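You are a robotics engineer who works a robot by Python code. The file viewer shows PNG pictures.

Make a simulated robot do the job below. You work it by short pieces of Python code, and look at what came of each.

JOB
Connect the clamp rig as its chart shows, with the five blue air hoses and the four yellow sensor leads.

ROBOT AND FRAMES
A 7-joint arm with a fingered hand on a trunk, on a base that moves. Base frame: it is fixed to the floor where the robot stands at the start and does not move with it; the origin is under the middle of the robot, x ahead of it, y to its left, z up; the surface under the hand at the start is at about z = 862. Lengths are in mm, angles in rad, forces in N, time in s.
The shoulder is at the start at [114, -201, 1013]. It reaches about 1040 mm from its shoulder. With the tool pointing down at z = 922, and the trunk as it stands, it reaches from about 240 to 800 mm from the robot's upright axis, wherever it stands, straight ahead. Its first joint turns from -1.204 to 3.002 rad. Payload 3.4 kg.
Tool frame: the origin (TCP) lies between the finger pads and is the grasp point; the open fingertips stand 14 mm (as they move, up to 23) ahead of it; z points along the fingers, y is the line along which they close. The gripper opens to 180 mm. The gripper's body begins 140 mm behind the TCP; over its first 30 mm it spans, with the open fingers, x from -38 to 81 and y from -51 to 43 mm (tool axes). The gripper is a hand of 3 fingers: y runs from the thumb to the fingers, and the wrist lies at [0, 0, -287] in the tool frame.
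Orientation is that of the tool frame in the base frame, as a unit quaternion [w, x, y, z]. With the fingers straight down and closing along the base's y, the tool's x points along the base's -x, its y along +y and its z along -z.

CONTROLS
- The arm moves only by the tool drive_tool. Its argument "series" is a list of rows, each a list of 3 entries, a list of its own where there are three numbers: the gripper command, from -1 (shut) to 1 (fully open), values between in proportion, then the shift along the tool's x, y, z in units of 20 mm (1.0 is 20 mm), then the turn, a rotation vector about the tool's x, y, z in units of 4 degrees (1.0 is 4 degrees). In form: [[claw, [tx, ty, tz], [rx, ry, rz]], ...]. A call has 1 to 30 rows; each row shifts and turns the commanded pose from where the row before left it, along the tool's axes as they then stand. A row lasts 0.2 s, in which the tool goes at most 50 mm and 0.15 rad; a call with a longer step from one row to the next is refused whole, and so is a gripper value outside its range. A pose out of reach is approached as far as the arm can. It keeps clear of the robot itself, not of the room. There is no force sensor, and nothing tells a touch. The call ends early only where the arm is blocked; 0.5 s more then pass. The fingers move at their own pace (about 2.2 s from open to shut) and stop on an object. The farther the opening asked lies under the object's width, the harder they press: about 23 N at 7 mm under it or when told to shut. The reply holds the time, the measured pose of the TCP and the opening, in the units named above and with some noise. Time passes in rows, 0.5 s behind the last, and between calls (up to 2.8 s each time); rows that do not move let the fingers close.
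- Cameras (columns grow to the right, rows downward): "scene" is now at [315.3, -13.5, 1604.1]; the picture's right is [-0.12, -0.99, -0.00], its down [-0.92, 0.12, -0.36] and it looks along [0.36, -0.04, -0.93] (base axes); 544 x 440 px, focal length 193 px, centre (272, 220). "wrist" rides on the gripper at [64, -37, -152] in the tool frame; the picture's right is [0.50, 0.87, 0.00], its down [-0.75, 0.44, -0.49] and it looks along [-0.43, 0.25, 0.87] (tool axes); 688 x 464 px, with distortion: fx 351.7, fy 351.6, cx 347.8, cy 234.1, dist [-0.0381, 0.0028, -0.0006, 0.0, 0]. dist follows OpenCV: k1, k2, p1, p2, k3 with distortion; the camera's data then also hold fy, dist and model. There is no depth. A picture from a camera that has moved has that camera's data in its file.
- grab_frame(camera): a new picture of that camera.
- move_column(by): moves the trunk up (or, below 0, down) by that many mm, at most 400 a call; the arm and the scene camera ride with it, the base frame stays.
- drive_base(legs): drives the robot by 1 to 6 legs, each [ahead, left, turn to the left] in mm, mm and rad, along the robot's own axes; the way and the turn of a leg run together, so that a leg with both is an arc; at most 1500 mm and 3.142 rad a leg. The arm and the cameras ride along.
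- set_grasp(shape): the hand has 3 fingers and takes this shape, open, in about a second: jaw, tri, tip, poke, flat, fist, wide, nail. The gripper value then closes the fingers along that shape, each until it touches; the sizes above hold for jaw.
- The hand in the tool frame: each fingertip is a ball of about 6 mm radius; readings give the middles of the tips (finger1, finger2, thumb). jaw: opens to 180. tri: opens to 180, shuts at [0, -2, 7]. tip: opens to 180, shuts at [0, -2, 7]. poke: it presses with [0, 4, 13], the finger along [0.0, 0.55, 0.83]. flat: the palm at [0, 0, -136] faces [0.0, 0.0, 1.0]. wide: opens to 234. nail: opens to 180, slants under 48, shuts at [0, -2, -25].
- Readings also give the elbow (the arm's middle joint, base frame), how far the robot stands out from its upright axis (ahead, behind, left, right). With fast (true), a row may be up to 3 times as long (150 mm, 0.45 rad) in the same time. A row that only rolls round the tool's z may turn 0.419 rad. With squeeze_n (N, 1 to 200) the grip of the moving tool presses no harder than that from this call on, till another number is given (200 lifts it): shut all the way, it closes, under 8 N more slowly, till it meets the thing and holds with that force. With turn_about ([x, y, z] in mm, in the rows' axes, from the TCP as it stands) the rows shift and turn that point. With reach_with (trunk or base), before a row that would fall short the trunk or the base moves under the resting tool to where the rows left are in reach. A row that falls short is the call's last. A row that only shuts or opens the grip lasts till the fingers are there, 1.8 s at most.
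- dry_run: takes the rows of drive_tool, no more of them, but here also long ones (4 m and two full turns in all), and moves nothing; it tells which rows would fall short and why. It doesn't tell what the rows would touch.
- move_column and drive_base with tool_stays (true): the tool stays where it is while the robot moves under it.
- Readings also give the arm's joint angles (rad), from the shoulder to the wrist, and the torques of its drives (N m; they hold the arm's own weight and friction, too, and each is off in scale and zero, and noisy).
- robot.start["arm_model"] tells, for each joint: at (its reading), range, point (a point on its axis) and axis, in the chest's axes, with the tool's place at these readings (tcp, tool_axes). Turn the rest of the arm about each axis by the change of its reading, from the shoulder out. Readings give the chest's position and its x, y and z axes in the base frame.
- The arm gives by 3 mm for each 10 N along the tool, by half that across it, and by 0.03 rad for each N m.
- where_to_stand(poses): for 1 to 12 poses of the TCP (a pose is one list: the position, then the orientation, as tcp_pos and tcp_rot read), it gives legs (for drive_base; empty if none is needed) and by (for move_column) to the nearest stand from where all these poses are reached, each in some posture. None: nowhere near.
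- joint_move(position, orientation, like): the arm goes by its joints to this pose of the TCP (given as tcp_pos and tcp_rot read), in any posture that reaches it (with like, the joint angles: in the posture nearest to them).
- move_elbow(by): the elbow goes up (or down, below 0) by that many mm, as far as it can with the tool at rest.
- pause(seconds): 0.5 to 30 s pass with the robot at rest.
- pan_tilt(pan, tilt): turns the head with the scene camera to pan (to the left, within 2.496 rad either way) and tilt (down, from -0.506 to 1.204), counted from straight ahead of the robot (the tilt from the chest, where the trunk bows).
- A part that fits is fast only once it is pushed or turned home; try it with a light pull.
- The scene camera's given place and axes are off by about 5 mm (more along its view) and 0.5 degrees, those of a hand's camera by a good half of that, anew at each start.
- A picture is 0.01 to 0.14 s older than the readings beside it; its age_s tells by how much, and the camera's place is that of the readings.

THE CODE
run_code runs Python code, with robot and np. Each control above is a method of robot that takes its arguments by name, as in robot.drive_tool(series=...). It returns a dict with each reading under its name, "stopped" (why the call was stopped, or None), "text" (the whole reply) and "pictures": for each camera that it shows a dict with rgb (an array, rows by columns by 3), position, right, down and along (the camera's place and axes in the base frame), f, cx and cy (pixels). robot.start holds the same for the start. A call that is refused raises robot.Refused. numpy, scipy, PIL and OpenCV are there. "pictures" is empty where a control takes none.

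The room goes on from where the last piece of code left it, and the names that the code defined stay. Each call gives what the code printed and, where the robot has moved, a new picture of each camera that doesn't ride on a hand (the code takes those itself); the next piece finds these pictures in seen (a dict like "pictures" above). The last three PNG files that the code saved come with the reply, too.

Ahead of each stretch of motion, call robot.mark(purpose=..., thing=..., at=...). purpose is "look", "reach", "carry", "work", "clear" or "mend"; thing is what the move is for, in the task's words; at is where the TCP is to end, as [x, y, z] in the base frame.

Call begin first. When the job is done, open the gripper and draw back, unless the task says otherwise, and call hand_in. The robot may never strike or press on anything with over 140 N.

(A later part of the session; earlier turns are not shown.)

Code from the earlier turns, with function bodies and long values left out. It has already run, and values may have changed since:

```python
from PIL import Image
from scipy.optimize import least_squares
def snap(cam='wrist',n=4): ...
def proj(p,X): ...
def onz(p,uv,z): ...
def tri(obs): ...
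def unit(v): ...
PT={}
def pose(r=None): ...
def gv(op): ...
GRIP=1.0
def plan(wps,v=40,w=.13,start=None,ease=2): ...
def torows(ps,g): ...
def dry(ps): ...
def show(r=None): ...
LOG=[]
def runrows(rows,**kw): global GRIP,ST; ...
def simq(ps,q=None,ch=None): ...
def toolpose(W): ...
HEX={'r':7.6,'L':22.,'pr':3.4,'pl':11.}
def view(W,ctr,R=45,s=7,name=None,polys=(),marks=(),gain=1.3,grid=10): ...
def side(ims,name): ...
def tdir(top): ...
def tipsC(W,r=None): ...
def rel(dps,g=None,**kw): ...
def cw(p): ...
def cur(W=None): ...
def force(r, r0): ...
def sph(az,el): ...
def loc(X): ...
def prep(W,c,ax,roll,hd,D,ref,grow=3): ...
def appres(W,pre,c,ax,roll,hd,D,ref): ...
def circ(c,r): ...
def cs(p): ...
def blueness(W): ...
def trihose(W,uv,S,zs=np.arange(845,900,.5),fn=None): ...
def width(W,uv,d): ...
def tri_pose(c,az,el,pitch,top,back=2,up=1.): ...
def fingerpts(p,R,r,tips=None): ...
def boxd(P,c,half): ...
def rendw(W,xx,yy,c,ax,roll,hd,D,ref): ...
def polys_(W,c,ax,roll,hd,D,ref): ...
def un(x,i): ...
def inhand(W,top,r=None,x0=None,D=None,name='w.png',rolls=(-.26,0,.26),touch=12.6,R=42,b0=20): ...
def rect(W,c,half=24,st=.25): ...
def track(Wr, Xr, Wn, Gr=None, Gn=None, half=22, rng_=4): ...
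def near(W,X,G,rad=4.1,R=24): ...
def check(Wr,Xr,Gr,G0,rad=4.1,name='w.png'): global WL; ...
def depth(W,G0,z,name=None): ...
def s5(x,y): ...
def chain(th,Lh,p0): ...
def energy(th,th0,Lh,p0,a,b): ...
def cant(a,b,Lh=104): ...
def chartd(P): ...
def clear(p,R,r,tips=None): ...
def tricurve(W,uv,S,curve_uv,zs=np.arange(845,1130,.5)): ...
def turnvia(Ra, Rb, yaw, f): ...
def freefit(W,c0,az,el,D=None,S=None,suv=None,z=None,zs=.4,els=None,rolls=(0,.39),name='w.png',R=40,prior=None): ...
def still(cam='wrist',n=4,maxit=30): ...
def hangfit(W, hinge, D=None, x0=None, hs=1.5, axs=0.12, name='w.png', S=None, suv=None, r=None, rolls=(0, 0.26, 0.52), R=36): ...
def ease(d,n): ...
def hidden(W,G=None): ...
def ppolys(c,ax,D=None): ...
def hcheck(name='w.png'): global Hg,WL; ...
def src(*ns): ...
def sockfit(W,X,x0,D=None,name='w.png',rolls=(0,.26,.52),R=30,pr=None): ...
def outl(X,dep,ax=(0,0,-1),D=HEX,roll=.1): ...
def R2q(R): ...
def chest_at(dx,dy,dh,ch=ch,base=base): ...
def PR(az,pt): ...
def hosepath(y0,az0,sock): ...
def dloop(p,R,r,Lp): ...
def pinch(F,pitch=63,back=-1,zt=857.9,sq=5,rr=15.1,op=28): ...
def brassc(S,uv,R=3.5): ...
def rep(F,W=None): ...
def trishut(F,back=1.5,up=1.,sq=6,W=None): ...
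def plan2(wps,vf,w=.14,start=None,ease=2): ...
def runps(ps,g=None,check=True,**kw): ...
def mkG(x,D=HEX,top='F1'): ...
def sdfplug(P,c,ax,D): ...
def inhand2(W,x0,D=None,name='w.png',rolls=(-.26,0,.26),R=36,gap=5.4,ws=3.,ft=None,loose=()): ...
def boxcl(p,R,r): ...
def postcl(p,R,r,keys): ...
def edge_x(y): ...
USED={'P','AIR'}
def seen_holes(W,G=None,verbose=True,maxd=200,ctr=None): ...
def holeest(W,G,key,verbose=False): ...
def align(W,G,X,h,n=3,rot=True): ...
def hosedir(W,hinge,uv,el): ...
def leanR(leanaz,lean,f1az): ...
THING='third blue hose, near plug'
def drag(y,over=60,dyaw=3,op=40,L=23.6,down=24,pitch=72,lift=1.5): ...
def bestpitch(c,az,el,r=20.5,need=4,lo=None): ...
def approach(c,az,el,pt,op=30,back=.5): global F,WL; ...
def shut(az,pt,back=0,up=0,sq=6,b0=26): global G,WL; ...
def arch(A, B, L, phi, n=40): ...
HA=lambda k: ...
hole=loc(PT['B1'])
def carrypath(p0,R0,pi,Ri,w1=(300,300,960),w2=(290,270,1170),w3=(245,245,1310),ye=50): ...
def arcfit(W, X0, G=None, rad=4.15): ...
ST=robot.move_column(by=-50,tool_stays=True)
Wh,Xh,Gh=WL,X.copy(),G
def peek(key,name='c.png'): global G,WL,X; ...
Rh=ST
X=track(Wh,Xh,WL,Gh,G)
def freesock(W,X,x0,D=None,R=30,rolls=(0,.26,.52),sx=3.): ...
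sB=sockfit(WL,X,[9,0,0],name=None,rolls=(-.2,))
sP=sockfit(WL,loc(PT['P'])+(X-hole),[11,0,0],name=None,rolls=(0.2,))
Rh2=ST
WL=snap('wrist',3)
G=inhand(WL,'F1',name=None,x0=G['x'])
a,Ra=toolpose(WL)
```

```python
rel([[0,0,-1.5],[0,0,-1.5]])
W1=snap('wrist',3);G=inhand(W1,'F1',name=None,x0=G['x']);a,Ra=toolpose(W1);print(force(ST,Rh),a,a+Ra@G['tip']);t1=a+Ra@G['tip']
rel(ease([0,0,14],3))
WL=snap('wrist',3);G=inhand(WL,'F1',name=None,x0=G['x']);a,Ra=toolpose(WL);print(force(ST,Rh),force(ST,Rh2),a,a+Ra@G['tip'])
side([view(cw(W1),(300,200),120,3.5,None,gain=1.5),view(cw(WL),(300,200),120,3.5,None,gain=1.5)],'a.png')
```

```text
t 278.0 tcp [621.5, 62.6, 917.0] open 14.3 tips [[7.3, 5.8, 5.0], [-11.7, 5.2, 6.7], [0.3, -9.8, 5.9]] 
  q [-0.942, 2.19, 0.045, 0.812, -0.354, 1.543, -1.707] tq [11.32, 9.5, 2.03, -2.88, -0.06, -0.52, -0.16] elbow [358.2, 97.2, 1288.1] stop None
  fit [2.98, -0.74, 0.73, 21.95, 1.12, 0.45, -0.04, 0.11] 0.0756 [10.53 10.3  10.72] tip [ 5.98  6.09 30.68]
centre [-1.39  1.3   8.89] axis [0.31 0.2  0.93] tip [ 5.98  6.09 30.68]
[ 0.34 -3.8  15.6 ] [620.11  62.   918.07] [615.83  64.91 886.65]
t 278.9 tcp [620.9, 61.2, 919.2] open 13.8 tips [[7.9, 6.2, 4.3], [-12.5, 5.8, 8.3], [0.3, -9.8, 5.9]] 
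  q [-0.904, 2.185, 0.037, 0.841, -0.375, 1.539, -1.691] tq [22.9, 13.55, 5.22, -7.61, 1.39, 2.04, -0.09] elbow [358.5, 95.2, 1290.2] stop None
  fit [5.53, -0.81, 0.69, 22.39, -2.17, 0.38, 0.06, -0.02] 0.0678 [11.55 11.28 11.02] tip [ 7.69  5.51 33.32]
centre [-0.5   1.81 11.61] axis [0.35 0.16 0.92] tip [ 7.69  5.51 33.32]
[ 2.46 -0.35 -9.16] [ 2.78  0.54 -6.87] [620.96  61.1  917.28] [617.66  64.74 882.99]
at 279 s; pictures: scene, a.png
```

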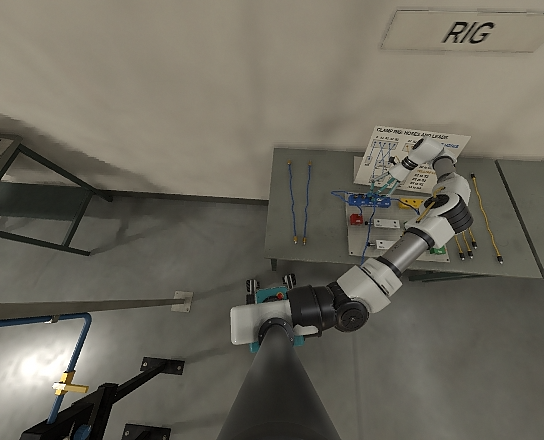

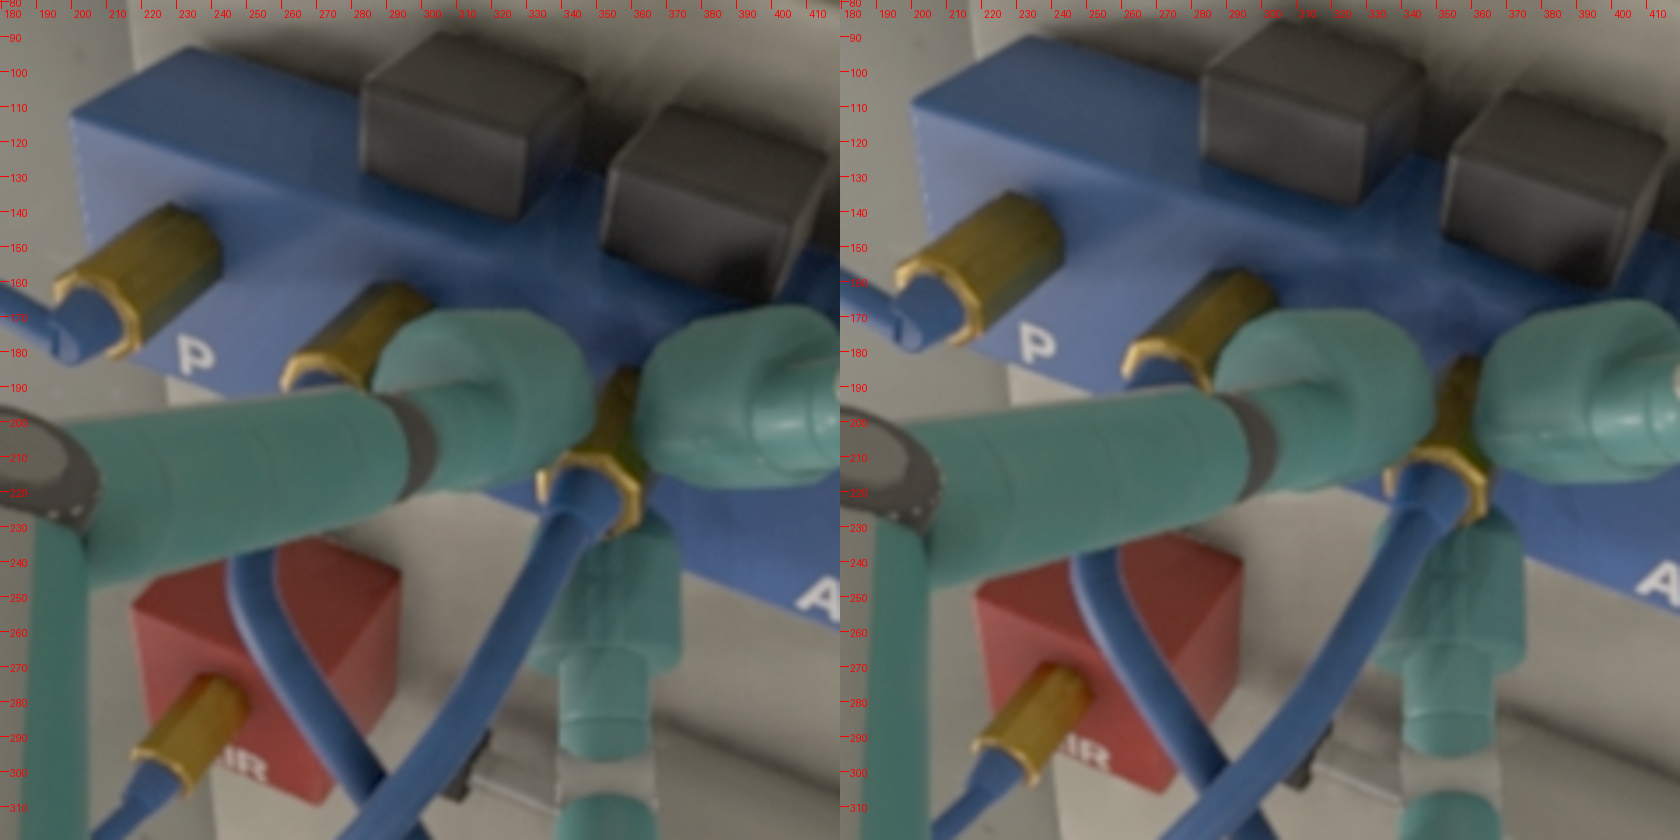

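```python
USED.add('B1')
S=snap('scene',6)
view(cs(S),(365,235),45,10,'a.png',gain=1.4,marks=[tuple(proj(cs(S),[edge_x(y),y,851])) for y in (100,150,200,250)])
Image.fromarray(WL['rgb']).crop((150,200,450,464)).resize((1200,1056),Image.BICUBIC).save('b.png')
print([ (k,l['time_s'],l['tcp_pos'],l['joint angles'],l['chest position']) for k,l in list(enumerate(LOG))[-24:-10]])
```

```text
[(84, 222.4, [619.3, 106.6, 948.7], [1.29, 1.281, -1.206, 1.41, -1.801, 1.67, -2.192], [68.5, 575.0, 1260.8]), (85, 224.0, [619.2, 106.9, 940.5], [1.271, 1.279, -1.21, 1.403, -1.801, 1.644, -2.194], [65.8, 577.3, 1262.2]), (86, 225.4, [618.3, 105.0, 947.1], [1.283, 1.285, -1.203, 1.41, -1.801, 1.669, -2.196], [68.5, 574.2, 1261.6]), (87, 226.4, [616.7, 104.9, 949.1], [1.286, 1.288, -1.199, 1.419, -1.799, 1.677, -2.192], [72.2, 573.2, 1260.7]), (88, 227.9, [618.7, 106.6, 941.9], [1.269, 1.281, -1.201, 1.403, -1.803, 1.648, -2.196], [66.3, 577.3, 1262.3]), (89, 228.9, [618.6, 105.9, 942.5], [1.272, 1.281, -1.199, 1.407, -1.805, 1.662, -2.196], [69.5, 573.4, 1262.0]), (90, 235.4, [351.2, 351.7, 896.7], [1.829, 1.213, -2.19, 2.054, -1.288, 1.431, 2.007], [69.8, 576.0, 1254.5]), (91, 238.1, [351.4, 353.3, 868.6], [1.73, 1.19, -2.152, 2.023, -1.332, 1.401, 1.981], [69.1, 575.2, 1254.4]), (92, 241.1, [224.7, 334.1, 863.5], [1.665, 1.414, -2.182, 2.349, -1.534, 1.405, 2.082], [68.8, 574.3, 1254.2]), (93, 244.0, [289.6, 339.2, 867.2], [1.667, 1.306, -2.114, 2.194, -1.442, 1.429, 2.004], [69.3, 574.5, 1254.2]), (94, 246.5, [233.0, 335.1, 841.7], [1.606, 1.426, -2.142, 2.443, -1.733, 1.354, 2.147], [68.7, 574.4, 1254.2]), (95, 248.1, [252.8, 340.5, 810.5], [1.63, 1.405, -2.241, 2.456, -1.911, 1.237, 2.285], [68.9, 574.7, 1252.7]), (96, 249.5, [251.7, 338.4, 814.9], [1.639, 1.424, -2.224, 2.442, -1.859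, 1.251, 2.272], [69.9, 575.8, 1250.8]), (97, 259.8, [470.1, 59.2, 1118.9], [0.367, 1.756, -0.218, 1.407, -1.22, 1.881, -1.168], [67.6, 572.4, 1258.9])]
at 279 s; pictures: a.png, b.png
```

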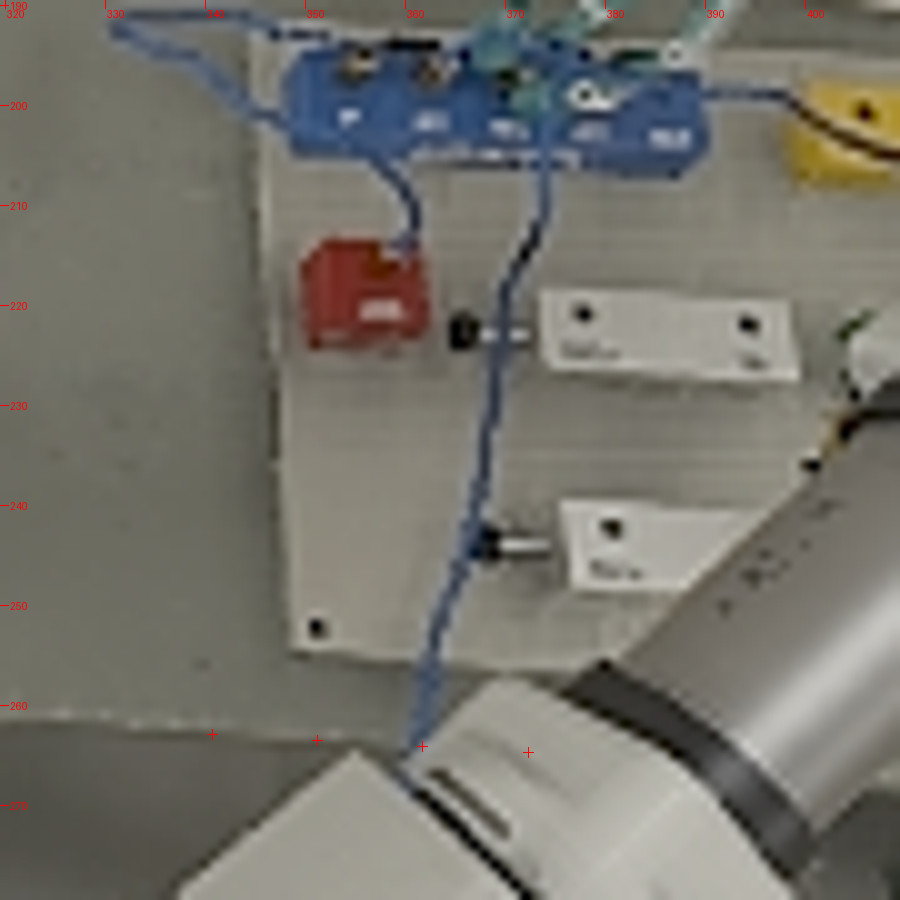

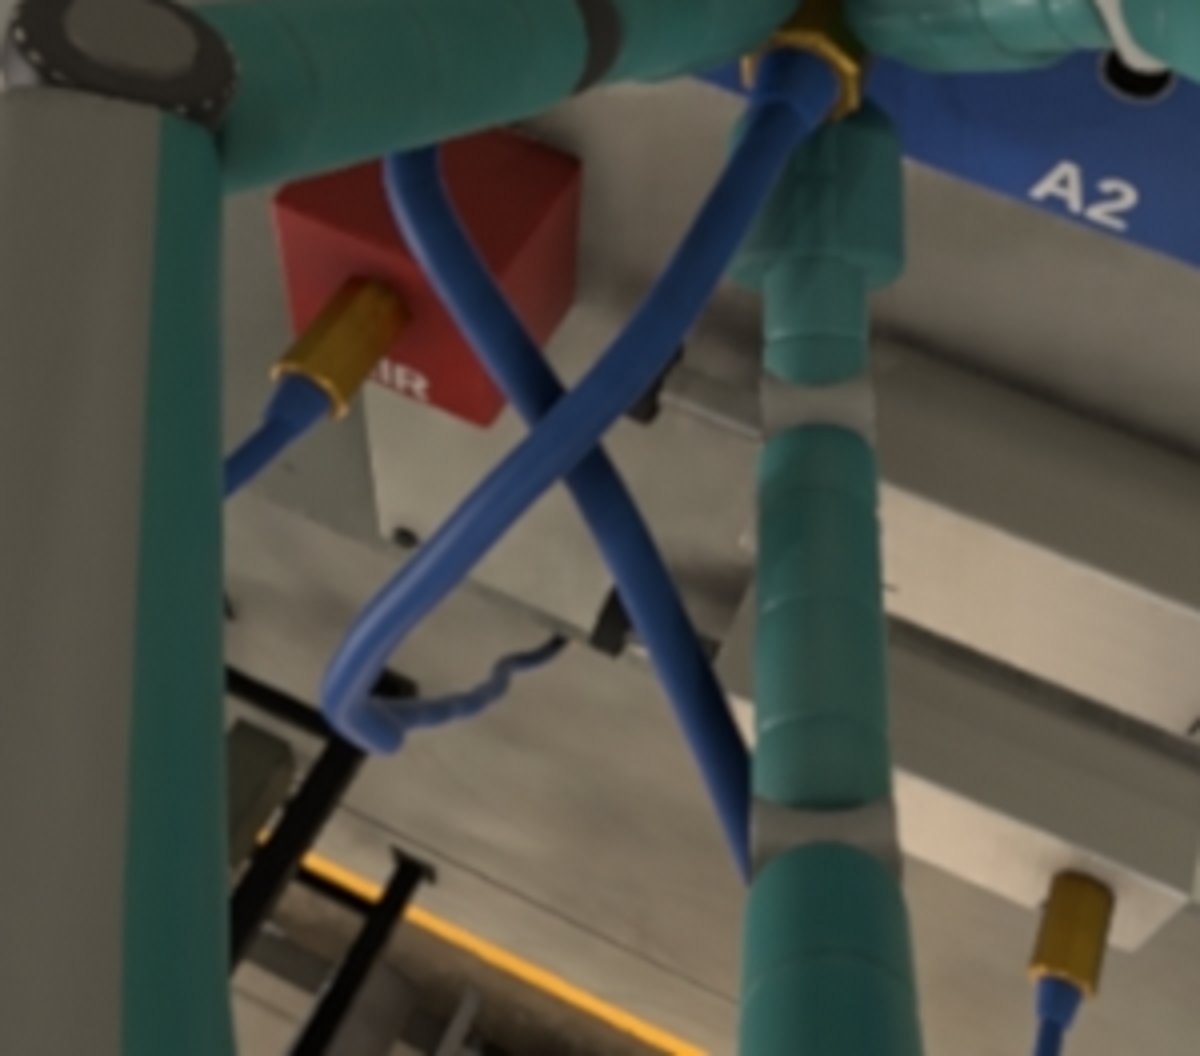

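```python
p0,R0=pose();print(p0,R0[:,2],np.degrees(np.arctan2(*(R0@tdir('F1'))[[1,0]])))
A2h=arch(HA('A1'),HA('SIN'),420,12)
pe,Re=np.array([232,160,905.]),PR(174,76)
wps=[(p0+[1,-4,14],R0),(p0+[6,-24,62],R0),((590,40,1090),PR(293,108)),((450,95,1135),PR(255,96)),((295,150,1070),PR(205,83)),((228,160,965),PR(178,77)),(pe,Re)]
ps=plan2(wps,lambda p,f:min(np.interp(np.linalg.norm(p-p0),[0,100],[12,42]),np.interp(np.linalg.norm(p-pe),[0,100],[22,42])),start=(p0,R0))
print(len(ps),dry(ps))
print([dloop(p,R,20,A2h) for p,R in ps])
print([min(clear(p,R,20).values(),default=99) for p,R in ps])
for q,e,el in simq(ps)[::3]: print(q.round(2),round(e,1),el.round())
```

```text
[620.9  61.2 919.2] [-0.23  0.33 -0.92] -53.9198209146079
26 every row is in reach
fingertips at the last pose, as now bent (base frame): [[220.0, 163.0, 908.0], [237.0, 172.0, 900.0], [233.0, 152.0, 903.0]]
[13.0, 14.0, 16.0, 20.0, 24.0, 17.0, 9.0, 14.0, 23.0, 31.0, 48.0, 67.0, 87.0, 106.0, 123.0, 133.0, 142.0, 150.0, 159.0, 166.0, 169.0, 167.0, 163.0, 157.0, 152.0, 150.0]
[1.6, 5.5, 14.5, 99, 99, 99, 99, 99, 99, 99, 99, 99, 99, 99, 99, 99, 99, 99, 99, 99, 99, 99, 99, 99, 99, 99]
[-0.94  2.2   0.02  0.81 -0.33  1.55 -1.72] 0.0 [ 366.   95. 1285.]
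[-0.92  2.23 -0.05  0.75 -0.28  1.62 -1.75] 0.0 [ 369.  101. 1294.]
[-0.61  2.24 -0.17  0.85 -0.36  1.66 -1.59] 0.0 [ 326.   94. 1352.]
[ 0.03  2.25 -0.41  1.33 -0.6   1.5  -1.01] 0.0 [ 194.   79. 1422.]
[ 0.43  2.33 -0.57  1.7  -0.78  1.42 -0.43] 0.0 [  91.   83. 1436.]
[ 0.69  2.35 -0.65  1.97 -0.95  1.47  0.14] 0.0 [  28.   80. 1415.]
[ 0.86  2.35 -0.76  2.18 -1.06  1.54  0.67] 0.0 [ -10.   75. 1387.]
[ 0.97  2.35 -1.02  2.33 -1.2   1.48  1.11] 0.0 [ -30.   68. 1360.]
[ 0.95  2.26 -1.25  2.34 -1.35  1.34  1.34] 0.0 [  -7.   48. 1340.]
at 279 s; pictures: scene
```

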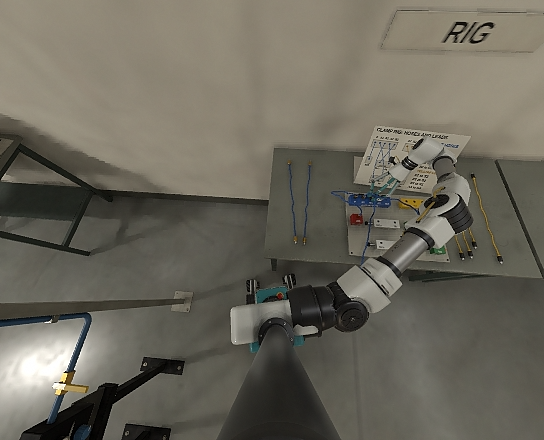

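```python
wps=[(p0+[1,-3,14],R0),(p0+[10,-22,62],R0),((612,38,1095),PR(296,108)),((465,90,1140),PR(258,96)),((295,150,1070),PR(205,83)),((228,160,965),PR(178,77)),(pe,Re)]
ps=plan2(wps,lambda p,f:min(np.interp(np.linalg.norm(p-p0),[0,100],[12,42]),np.interp(np.linalg.norm(p-pe),[0,100],[22,42])),start=(p0,R0))
print(len(ps),dry(ps));print([dloop(p,R,20,A2h) for p,R in ps]);print([min(clear(p,R,20).values(),default=99) for p,R in ps])
assert dry(ps).startswith('every')
robot.mark(purpose='clear',thing=THING,at=(p0+[10,-22,62]).tolist())
rows=[[gv(28),(R0.T@[0,0,-2.5]/20).tolist(),[0,0,0]],[gv(28),[0,0,0],[0,0,0]]]+torows(ps,[gv(28)]*6+[gv(34)]*40)
robot.mark(purpose='reach',thing='blue air hose B1 to SLIDE OUT, free plug',at=pe.tolist())
runrows(rows);show()
WL=still();S=snap('scene',4)
Image.fromarray(WL['rgb']).resize((1376,928),Image.BICUBIC).save('a.png')
view(cs(S),(375,235),60,8,'b.png',gain=1.4)
```

```text
26 every row is in reach
fingertips at the last pose, as now bent (base frame): [[220.0, 163.0, 908.0], [237.0, 171.0, 900.0], [233.0, 152.0, 903.0]]
[13.0, 14.0, 15.0, 20.0, 26.0, 20.0, 20.0, 27.0, 37.0, 38.0, 49.0, 65.0, 83.0, 101.0, 119.0, 130.0, 139.0, 148.0, 158.0, 165.0, 169.0, 167.0, 163.0, 157.0, 152.0, 150.0]
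[1.6, 5.6, 14.9, 99, 99, 99, 99, 99, 99, 99, 99, 99, 99, 99, 99, 99, 99, 99, 99, 99, 99, 99, 99, 99, 99, 99]
t 285.5 tcp [232.5, 160.5, 908.6] open 33.2 tips [[20.0, 12.9, 6.7], [-20.0, 10.8, 7.3], [-0.5, -22.8, 7.0]] 
  q [0.894, 2.265, -1.236, 2.337, -1.33, 1.3, 1.34] tq [-1.55, 11.99, 7.05, -1.99, 0.68, 0.38, -0.08] elbow [0.7, 58.0, 1353.1] stop None
at 286 s; pictures: scene, a.png, b.png
```

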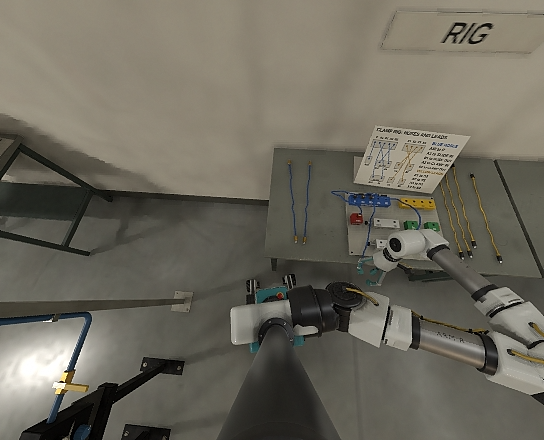

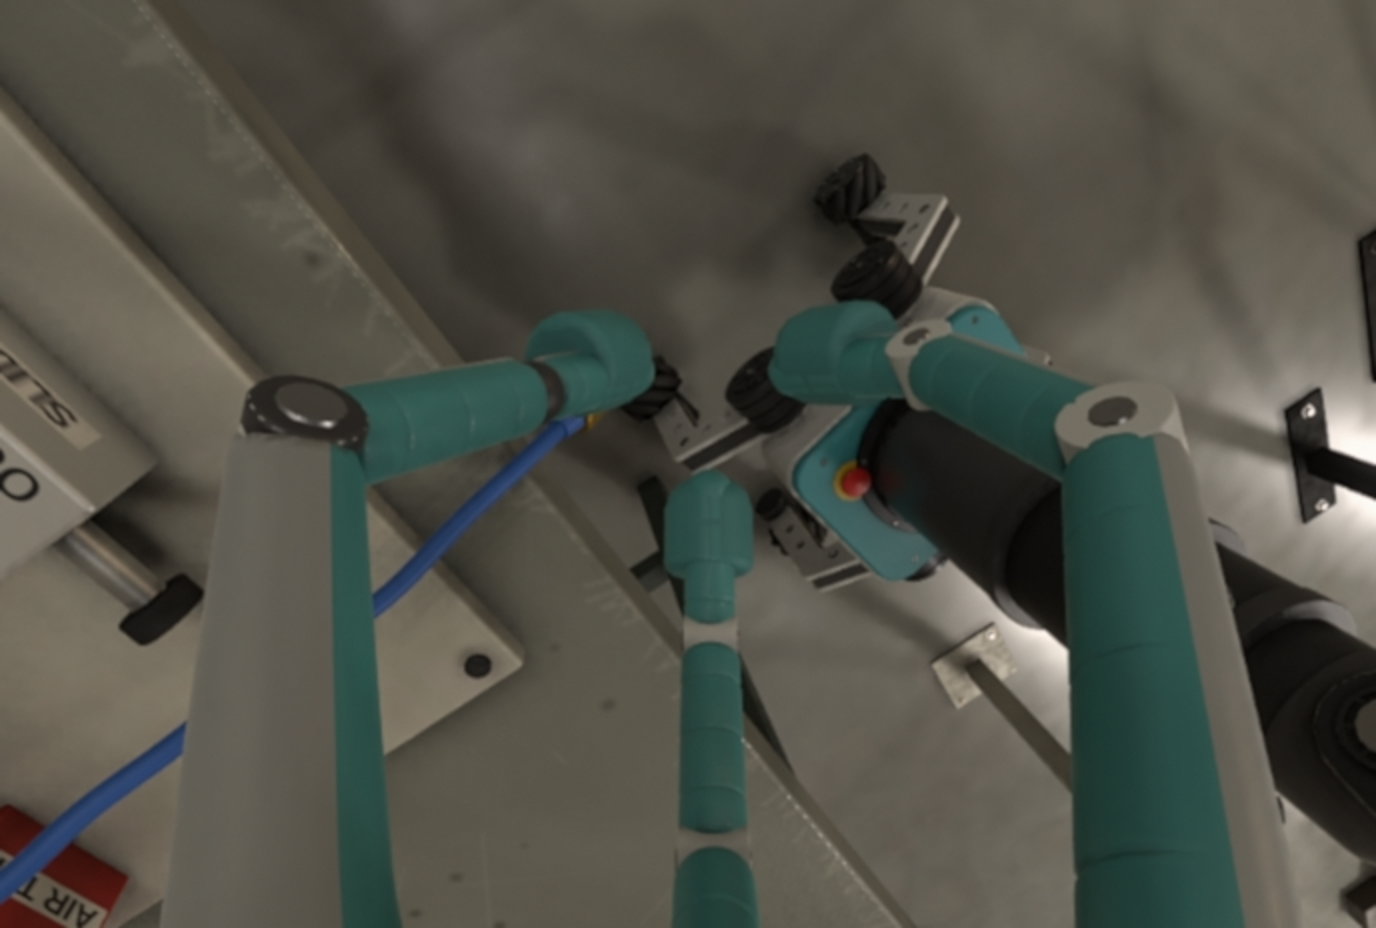

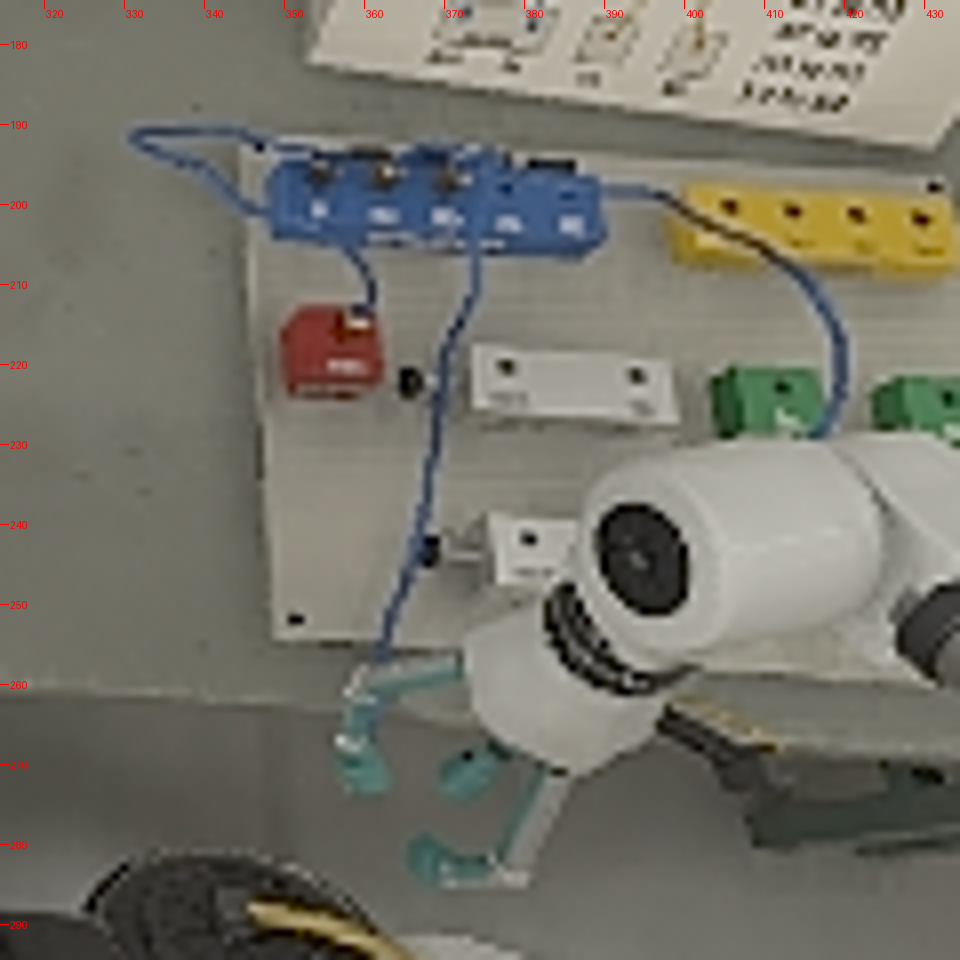

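```python
THING='blue air hose B1 to SLIDE OUT, free plug'
Wc=cw(WL)
ed=np.array([[edge_x(y),y,851] for y in range(60,300,20)])
view(Wc,(280,220),45,10,'a.png',gain=1.5,polys=[(ed,'yellow')])
for uv,z in (((262,231),855),((279,215),852),((279,215),845),((292,210),848),((292,210),840),((225,268),865),((200,295),870)):
    P=onz(Wc,uv,z);print(uv,P,edge_x(P[1]),proj(cs(S),P))
print(Wc['position'])
```

```text
(262, 231) [285.28 152.21 855.  ] 288.14418325222016 [361.81 263.96]
(279, 215) [271.12 151.94 852.  ] 288.1231082281572 [362.15 267.05]
(279, 215) [272.5  153.93 845.  ] 288.2750262447902 [361.07 266.97]
(292, 210) [263.52 155.88 848.  ] 288.4232217402163 [361.27 268.8 ]
(292, 210) [264.78 158.27 840.  ] 288.60473728167034 [360.04 268.76]
(225, 268) [315.04 152.74 865.  ] 288.1840423829052 [361.42 257.36]
(200, 295) [336.1  154.49 870.  ] 288.3170177853875 [360.68 252.8 ]
[ 229.35   91.36 1064.14]
at 286 s; pictures: a.png
```

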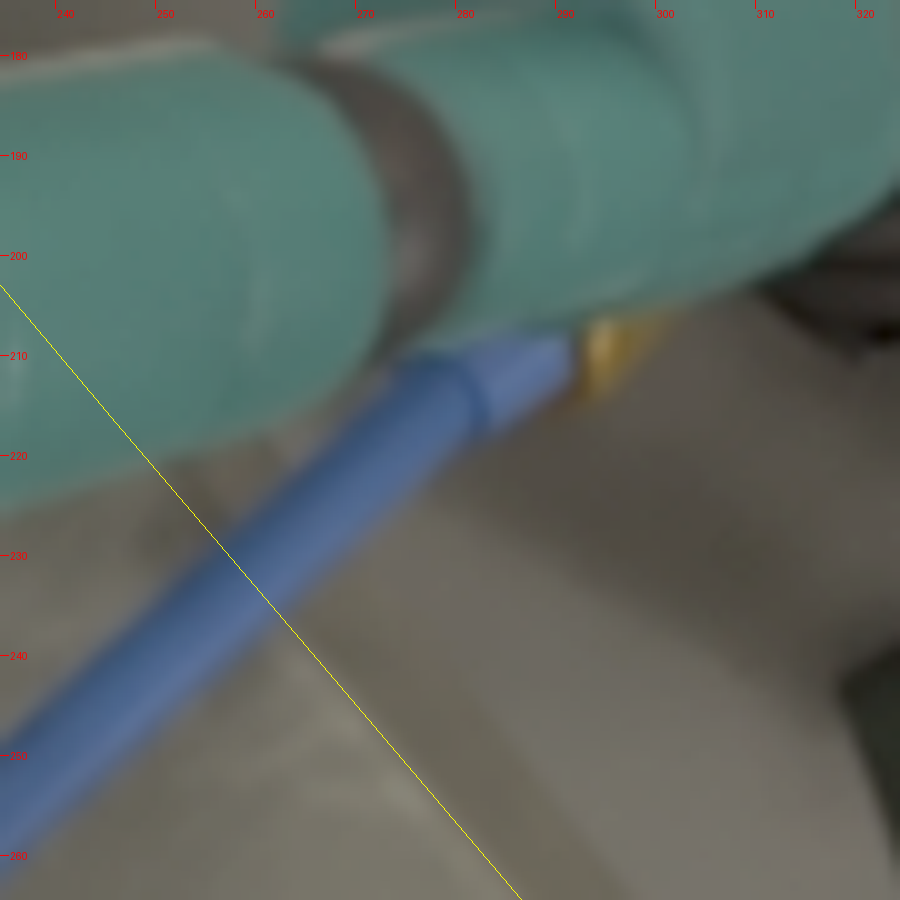

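```python
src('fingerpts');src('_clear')
for c,el in (((258,152,834),-45),((255,152,840),-30),((261,152,830),-60)):
    for pt in (60,65,70,75,80,85,90):
        pg,Rg=tri_pose(c,178,el,pt,'F1',back=0,up=0)
        print(c,el,pt,clear(pg,Rg,20.5),clear(pg,Rg,18),clear(pg,Rg,12))
```

```text
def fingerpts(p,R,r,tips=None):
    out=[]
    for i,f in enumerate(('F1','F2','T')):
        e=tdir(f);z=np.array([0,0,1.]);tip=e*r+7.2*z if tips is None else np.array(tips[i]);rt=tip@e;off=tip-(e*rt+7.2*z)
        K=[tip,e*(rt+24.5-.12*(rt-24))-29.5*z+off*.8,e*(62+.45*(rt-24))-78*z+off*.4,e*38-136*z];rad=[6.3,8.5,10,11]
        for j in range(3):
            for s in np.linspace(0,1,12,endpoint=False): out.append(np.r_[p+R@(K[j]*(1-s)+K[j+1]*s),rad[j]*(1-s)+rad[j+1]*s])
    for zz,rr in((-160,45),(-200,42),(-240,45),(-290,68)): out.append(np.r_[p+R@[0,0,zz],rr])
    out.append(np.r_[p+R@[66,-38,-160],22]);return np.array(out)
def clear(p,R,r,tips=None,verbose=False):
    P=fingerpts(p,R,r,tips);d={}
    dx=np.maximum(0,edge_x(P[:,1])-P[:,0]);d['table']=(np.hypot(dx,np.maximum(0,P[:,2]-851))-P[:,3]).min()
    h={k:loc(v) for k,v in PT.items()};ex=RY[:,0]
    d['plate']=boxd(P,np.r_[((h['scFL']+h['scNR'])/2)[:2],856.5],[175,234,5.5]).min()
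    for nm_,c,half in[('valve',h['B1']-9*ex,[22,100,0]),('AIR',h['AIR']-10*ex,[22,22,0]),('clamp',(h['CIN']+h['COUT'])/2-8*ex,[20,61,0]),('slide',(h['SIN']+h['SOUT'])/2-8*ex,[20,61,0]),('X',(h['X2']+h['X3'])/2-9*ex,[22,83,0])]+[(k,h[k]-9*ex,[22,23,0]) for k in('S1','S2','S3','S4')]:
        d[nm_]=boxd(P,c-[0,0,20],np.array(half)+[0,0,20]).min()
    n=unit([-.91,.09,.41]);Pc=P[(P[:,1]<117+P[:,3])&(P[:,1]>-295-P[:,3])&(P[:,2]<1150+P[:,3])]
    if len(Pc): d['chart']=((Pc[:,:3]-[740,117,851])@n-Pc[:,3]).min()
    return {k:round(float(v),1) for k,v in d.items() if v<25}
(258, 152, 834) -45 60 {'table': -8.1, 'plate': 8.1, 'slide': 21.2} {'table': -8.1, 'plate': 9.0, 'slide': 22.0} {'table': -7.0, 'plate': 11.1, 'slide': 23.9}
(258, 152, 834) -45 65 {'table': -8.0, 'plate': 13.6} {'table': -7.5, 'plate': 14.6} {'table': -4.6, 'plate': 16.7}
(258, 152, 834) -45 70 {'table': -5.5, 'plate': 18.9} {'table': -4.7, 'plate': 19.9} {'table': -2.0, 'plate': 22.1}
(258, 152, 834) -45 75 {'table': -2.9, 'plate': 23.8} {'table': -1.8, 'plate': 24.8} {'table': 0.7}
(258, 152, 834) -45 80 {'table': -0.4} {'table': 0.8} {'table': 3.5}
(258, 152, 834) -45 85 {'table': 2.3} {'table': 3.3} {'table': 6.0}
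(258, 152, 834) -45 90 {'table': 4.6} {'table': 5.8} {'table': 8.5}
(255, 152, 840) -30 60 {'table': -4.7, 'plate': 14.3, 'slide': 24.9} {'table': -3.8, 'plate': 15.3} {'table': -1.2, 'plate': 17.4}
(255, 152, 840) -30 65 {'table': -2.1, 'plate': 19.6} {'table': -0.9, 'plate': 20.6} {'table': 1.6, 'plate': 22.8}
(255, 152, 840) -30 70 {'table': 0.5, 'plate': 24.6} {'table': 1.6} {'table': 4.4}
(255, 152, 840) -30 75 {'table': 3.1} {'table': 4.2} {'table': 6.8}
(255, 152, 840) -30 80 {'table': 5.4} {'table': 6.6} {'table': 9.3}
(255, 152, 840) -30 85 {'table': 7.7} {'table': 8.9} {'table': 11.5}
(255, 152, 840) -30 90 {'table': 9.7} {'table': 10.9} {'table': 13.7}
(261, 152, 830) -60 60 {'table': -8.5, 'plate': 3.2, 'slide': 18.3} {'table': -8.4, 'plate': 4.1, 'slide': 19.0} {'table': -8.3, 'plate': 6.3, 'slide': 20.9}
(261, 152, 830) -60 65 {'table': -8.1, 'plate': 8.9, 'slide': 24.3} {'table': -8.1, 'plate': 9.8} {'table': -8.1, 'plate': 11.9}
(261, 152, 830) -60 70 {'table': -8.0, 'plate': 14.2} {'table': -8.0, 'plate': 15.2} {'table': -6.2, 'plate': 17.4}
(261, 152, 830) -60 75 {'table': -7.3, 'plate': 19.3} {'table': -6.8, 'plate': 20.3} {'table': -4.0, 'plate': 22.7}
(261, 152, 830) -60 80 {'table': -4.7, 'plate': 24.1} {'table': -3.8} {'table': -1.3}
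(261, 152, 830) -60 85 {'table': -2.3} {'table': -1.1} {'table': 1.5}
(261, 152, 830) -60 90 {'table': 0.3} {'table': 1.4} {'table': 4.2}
at 286 s; pictures: none, as the robot has not moved
```

```python
c0=np.array([256,152,837.]);pg,Rg=tri_pose(c0,178,-40,83,'F1',back=0,up=0)
robot.mark(purpose='reach',thing=THING,at=pg.tolist())
W0=WL
ps=plan([(pg-Rg[:,2]*30+[-3,0,0],Rg)],v=18,w=.1,start=cur(WL),ease=1);print([min(clear(p,R,22).values(),default=99) for p,R in ps])
runps(ps,g=gv(34))
WL=still(maxit=3);S=snap('scene',4)
F=freefit(WL,c0,178,-40,name=None);print(F['c'],F['az'],F['el'])
side([F['im'],view(cw(WL),(340,210),80,5,None,gain=1.4)],'a.png')
```

```text
[99, 99, 99, 99, 18.2]
t 286.8 tcp [256.2, 152.8, 874.1] open 33.2 tips [[20.0, 12.9, 6.7], [-20.0, 10.8, 7.3], [-0.5, -22.8, 7.0]] 
  q [0.932, 2.238, -1.325, 2.353, -1.468, 1.161, 1.333] tq [-1.83, 11.45, 6.29, -1.16, 0.56, 0.26, -0.09] elbow [0.8, 47.5, 1342.3] stop None
  rows 4 err [-1.34  0.96  0.08] [-0.37  0.07 -0.27]
  fit [258.89, 159.72, 819.23, 174.48, -39.75, -0.08, -0.26, 0.22] 0.0622
  fit [258.91, 159.76, 819.08, 174.5, -39.74, 0.7, -0.32, 0.24] 0.0616
[258.91 159.76 819.08] 174.4996322341883 -39.74261273660846
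at 287 s; pictures: scene, a.png
```

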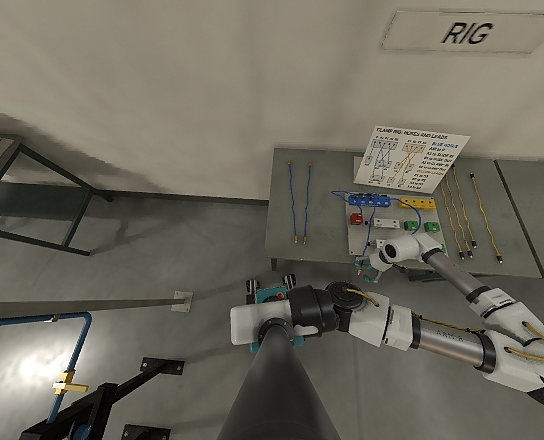

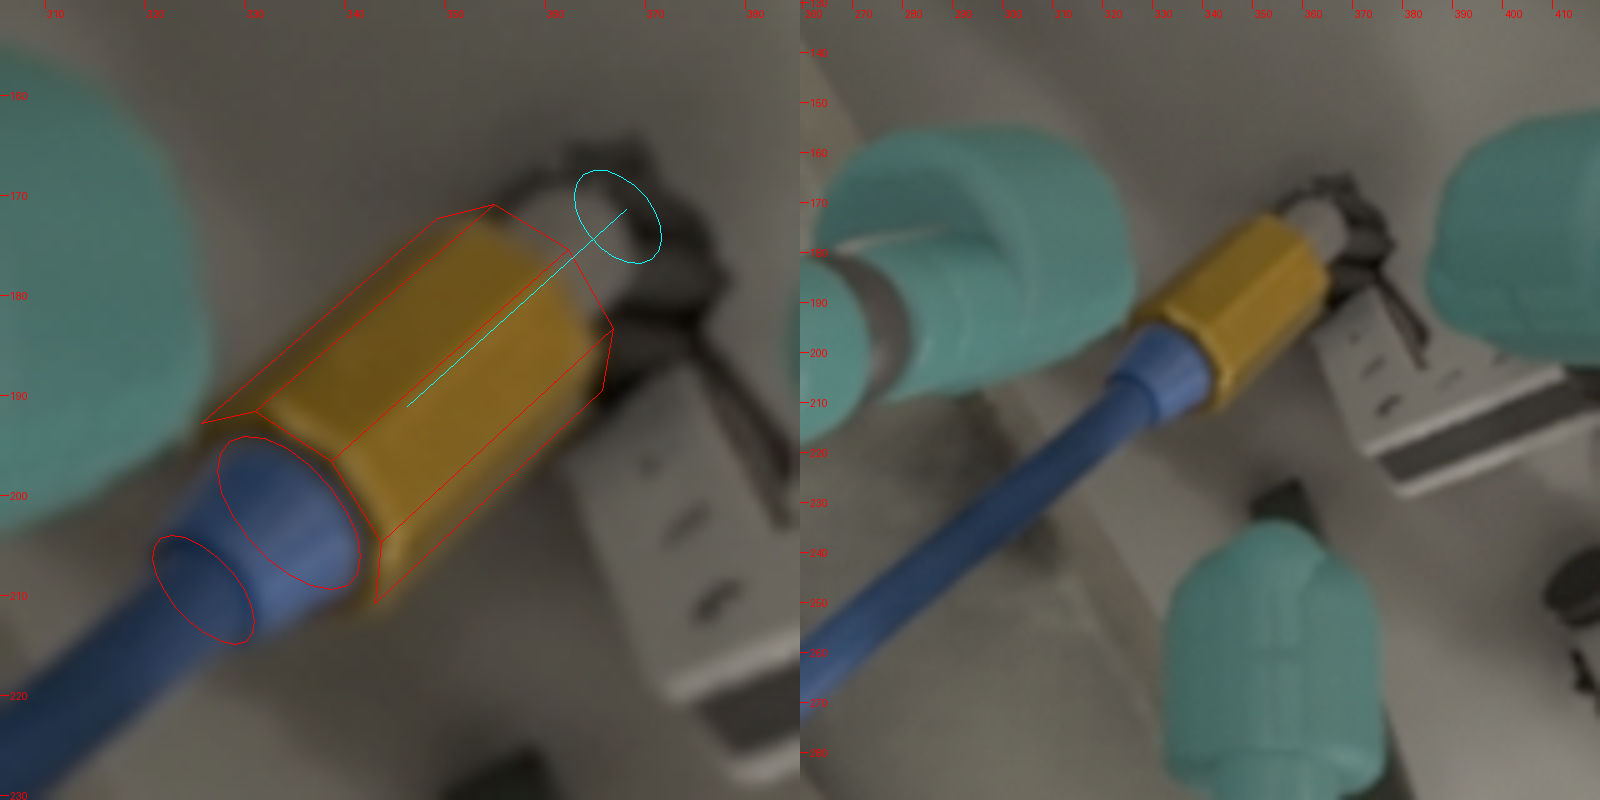

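```python
Hn,e=tri([(cw(W0),(278.8,213.8)),(cw(WL),(324.6,209.6))]);print(Hn,e)
for z in (854,856): print(onz(cw(WL),(296,232),z))
for z in (852,848,844,840): print(onz(cw(WL),(324.6,209.6),z),onz(cw(W0),(278.8,213.8),z))
view(cw(WL),(300,225),70,6,'a.png',gain=1.5,polys=[(ed,'yellow')])
```

```text
[272.14 153.2  845.2 ] [0.12049579699800558, 0.12049579699799289]
[290.86 152.13 854.  ]
[290.26 151.41 856.  ]
[271.   150.85 852.  ] [270.7  151.25 852.  ]
[271.75 152.24 848.  ] [271.48 152.38 848.  ]
[272.49 153.64 844.  ] [272.26 153.51 844.  ]
[273.23 155.04 840.  ] [273.04 154.64 840.  ]
at 287 s; pictures: a.png
```

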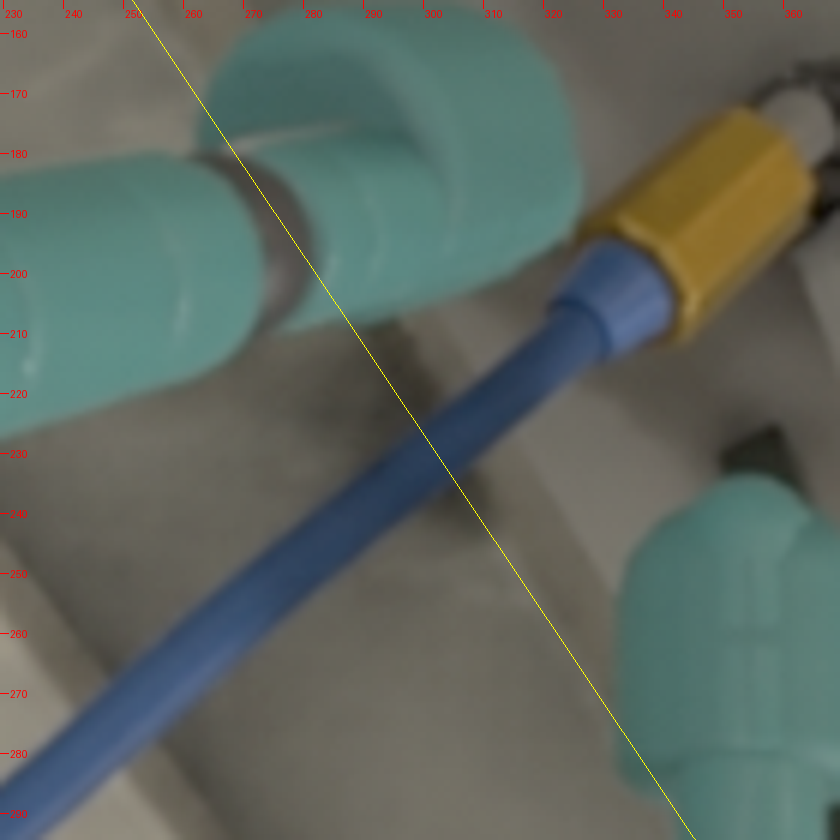

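```python
pr=lambda x:(x[:3]-sph(x[3],x[4])*(HEX['L']/2+HEX['bl'])-Hn)*np.array([2,2,3.])
F=freefit(WL,Hn+19.9*sph(175,-43),175,-43,name='a.png',prior=pr);print(F['c'],F['az'],F['el'])
for pt in (74,78,82,86):
    for up,back in ((0,0),(3,0),(3,1.5)):
        pg,Rg=tri_pose(F['c'],177,F['el'],pt,'F1',back=back,up=up)
        print(pt,up,back,clear(pg,Rg,19.3).get('table'),clear(pg,Rg,12).get('table'),end=' | ')
    print()
```

```text
fit [259.12, 156.3, 829.99, 168.87, -47.63, -0.15, -0.53, 0.45] 0.0483
  fit [259.19, 156.36, 829.94, 168.42, -47.92, 0.63, -0.53, 0.47] 0.0604
[259.12 156.3  829.99] 168.86778311559456 -47.63171534649602
74 0 0 -5.4 -2.6 | 74 3 0 -2.6 0.4 | 74 3 1.5 -2.9 0.4 | 
78 0 0 -3.3 -0.2 | 78 3 0 -0.4 2.8 | 78 3 1.5 -0.5 2.6 | 
82 0 0 -1.1 2.2 | 82 3 0 1.9 5.1 | 82 3 1.5 1.6 4.8 | 
86 0 0 1.2 4.4 | 86 3 0 4.1 7.3 | 86 3 1.5 3.7 6.9 |
at 287 s; pictures: a.png
```

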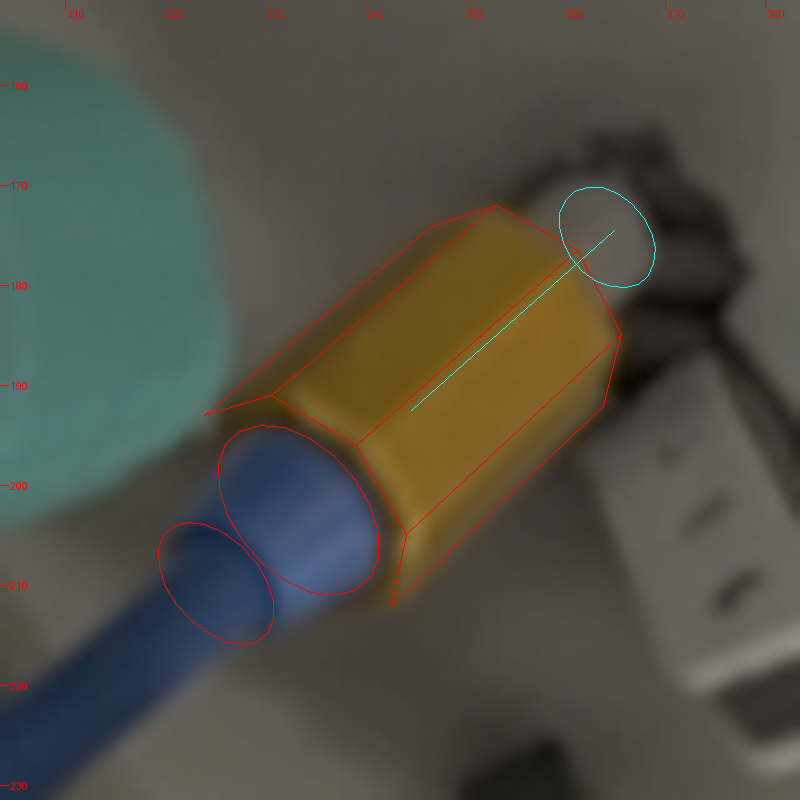

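```python
c=F['c']+[0,-.5,0];pt=86
pg,Rg=tri_pose(c,175,F['el'],pt,'F1',back=1.,up=2.5)
ps=plan([(pg-Rg[:,2]*18+[-2,0,0],Rg),(pg,Rg)],v=14,w=.12,start=cur(WL),ease=1);print([min(clear(p,R,19.3).values(),default=99) for p,R in ps])
runps(ps,g=gv(28));Wo,Fo=WL,F
WL=still(maxit=2);F=freefit(WL,c,F['az'],F['el'],name=None);print(F['c'],F['az'],F['el']);rep(F);print(tri([(cw(Wo),proj(cw(Wo),Fo['c'])),(cw(WL),proj(cw(WL),F['c']))]))
print(clear(*toolpose(WL),19,ST['fingertips']))
side([F['im'],view(cw(WL),(330,215),90,4.5,None,gain=1.4)],'a.png')
```

```text
[20.3, 17.4, 12.0, 6.4, 3.6]
t 287.9 tcp [256.6, 156.9, 841.2] open 29.6 tips [[17.9, 10.1, 7.6], [-17.3, 9.1, 7.2], [0.0, -20.3, 7.0]] 
  q [0.932, 2.218, -1.429, 2.358, -1.562, 1.031, 1.403] tq [-1.86, 11.6, 6.5, -0.74, 0.55, 0.28, -0.05] elbow [5.2, 45.4, 1331.7] stop None
  rows 4 err [-1.86  1.04  1.51] [ 0.12 -0.24  0.31]
  fit [260.6, 160.83, 819.98, 173.62, -44.74, -0.08, -0.31, 0.19] 0.0311
  fit [260.59, 160.83, 819.97, 173.65, -44.71, 0.71, -0.31, 0.19] 0.0312
[260.6  160.83 819.98] 173.6219441475618 -44.73901331517294
along [  6.5 -13.9 -14.5] dist [26.4 12.4 22.3] centre off [  2.86   4.96 -12.69]
(array([258.93, 156.58, 830.03]), [0.3393293451760358, 0.33932934517605956])
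{'table': 3.5}
at 288 s; pictures: scene, a.png
```

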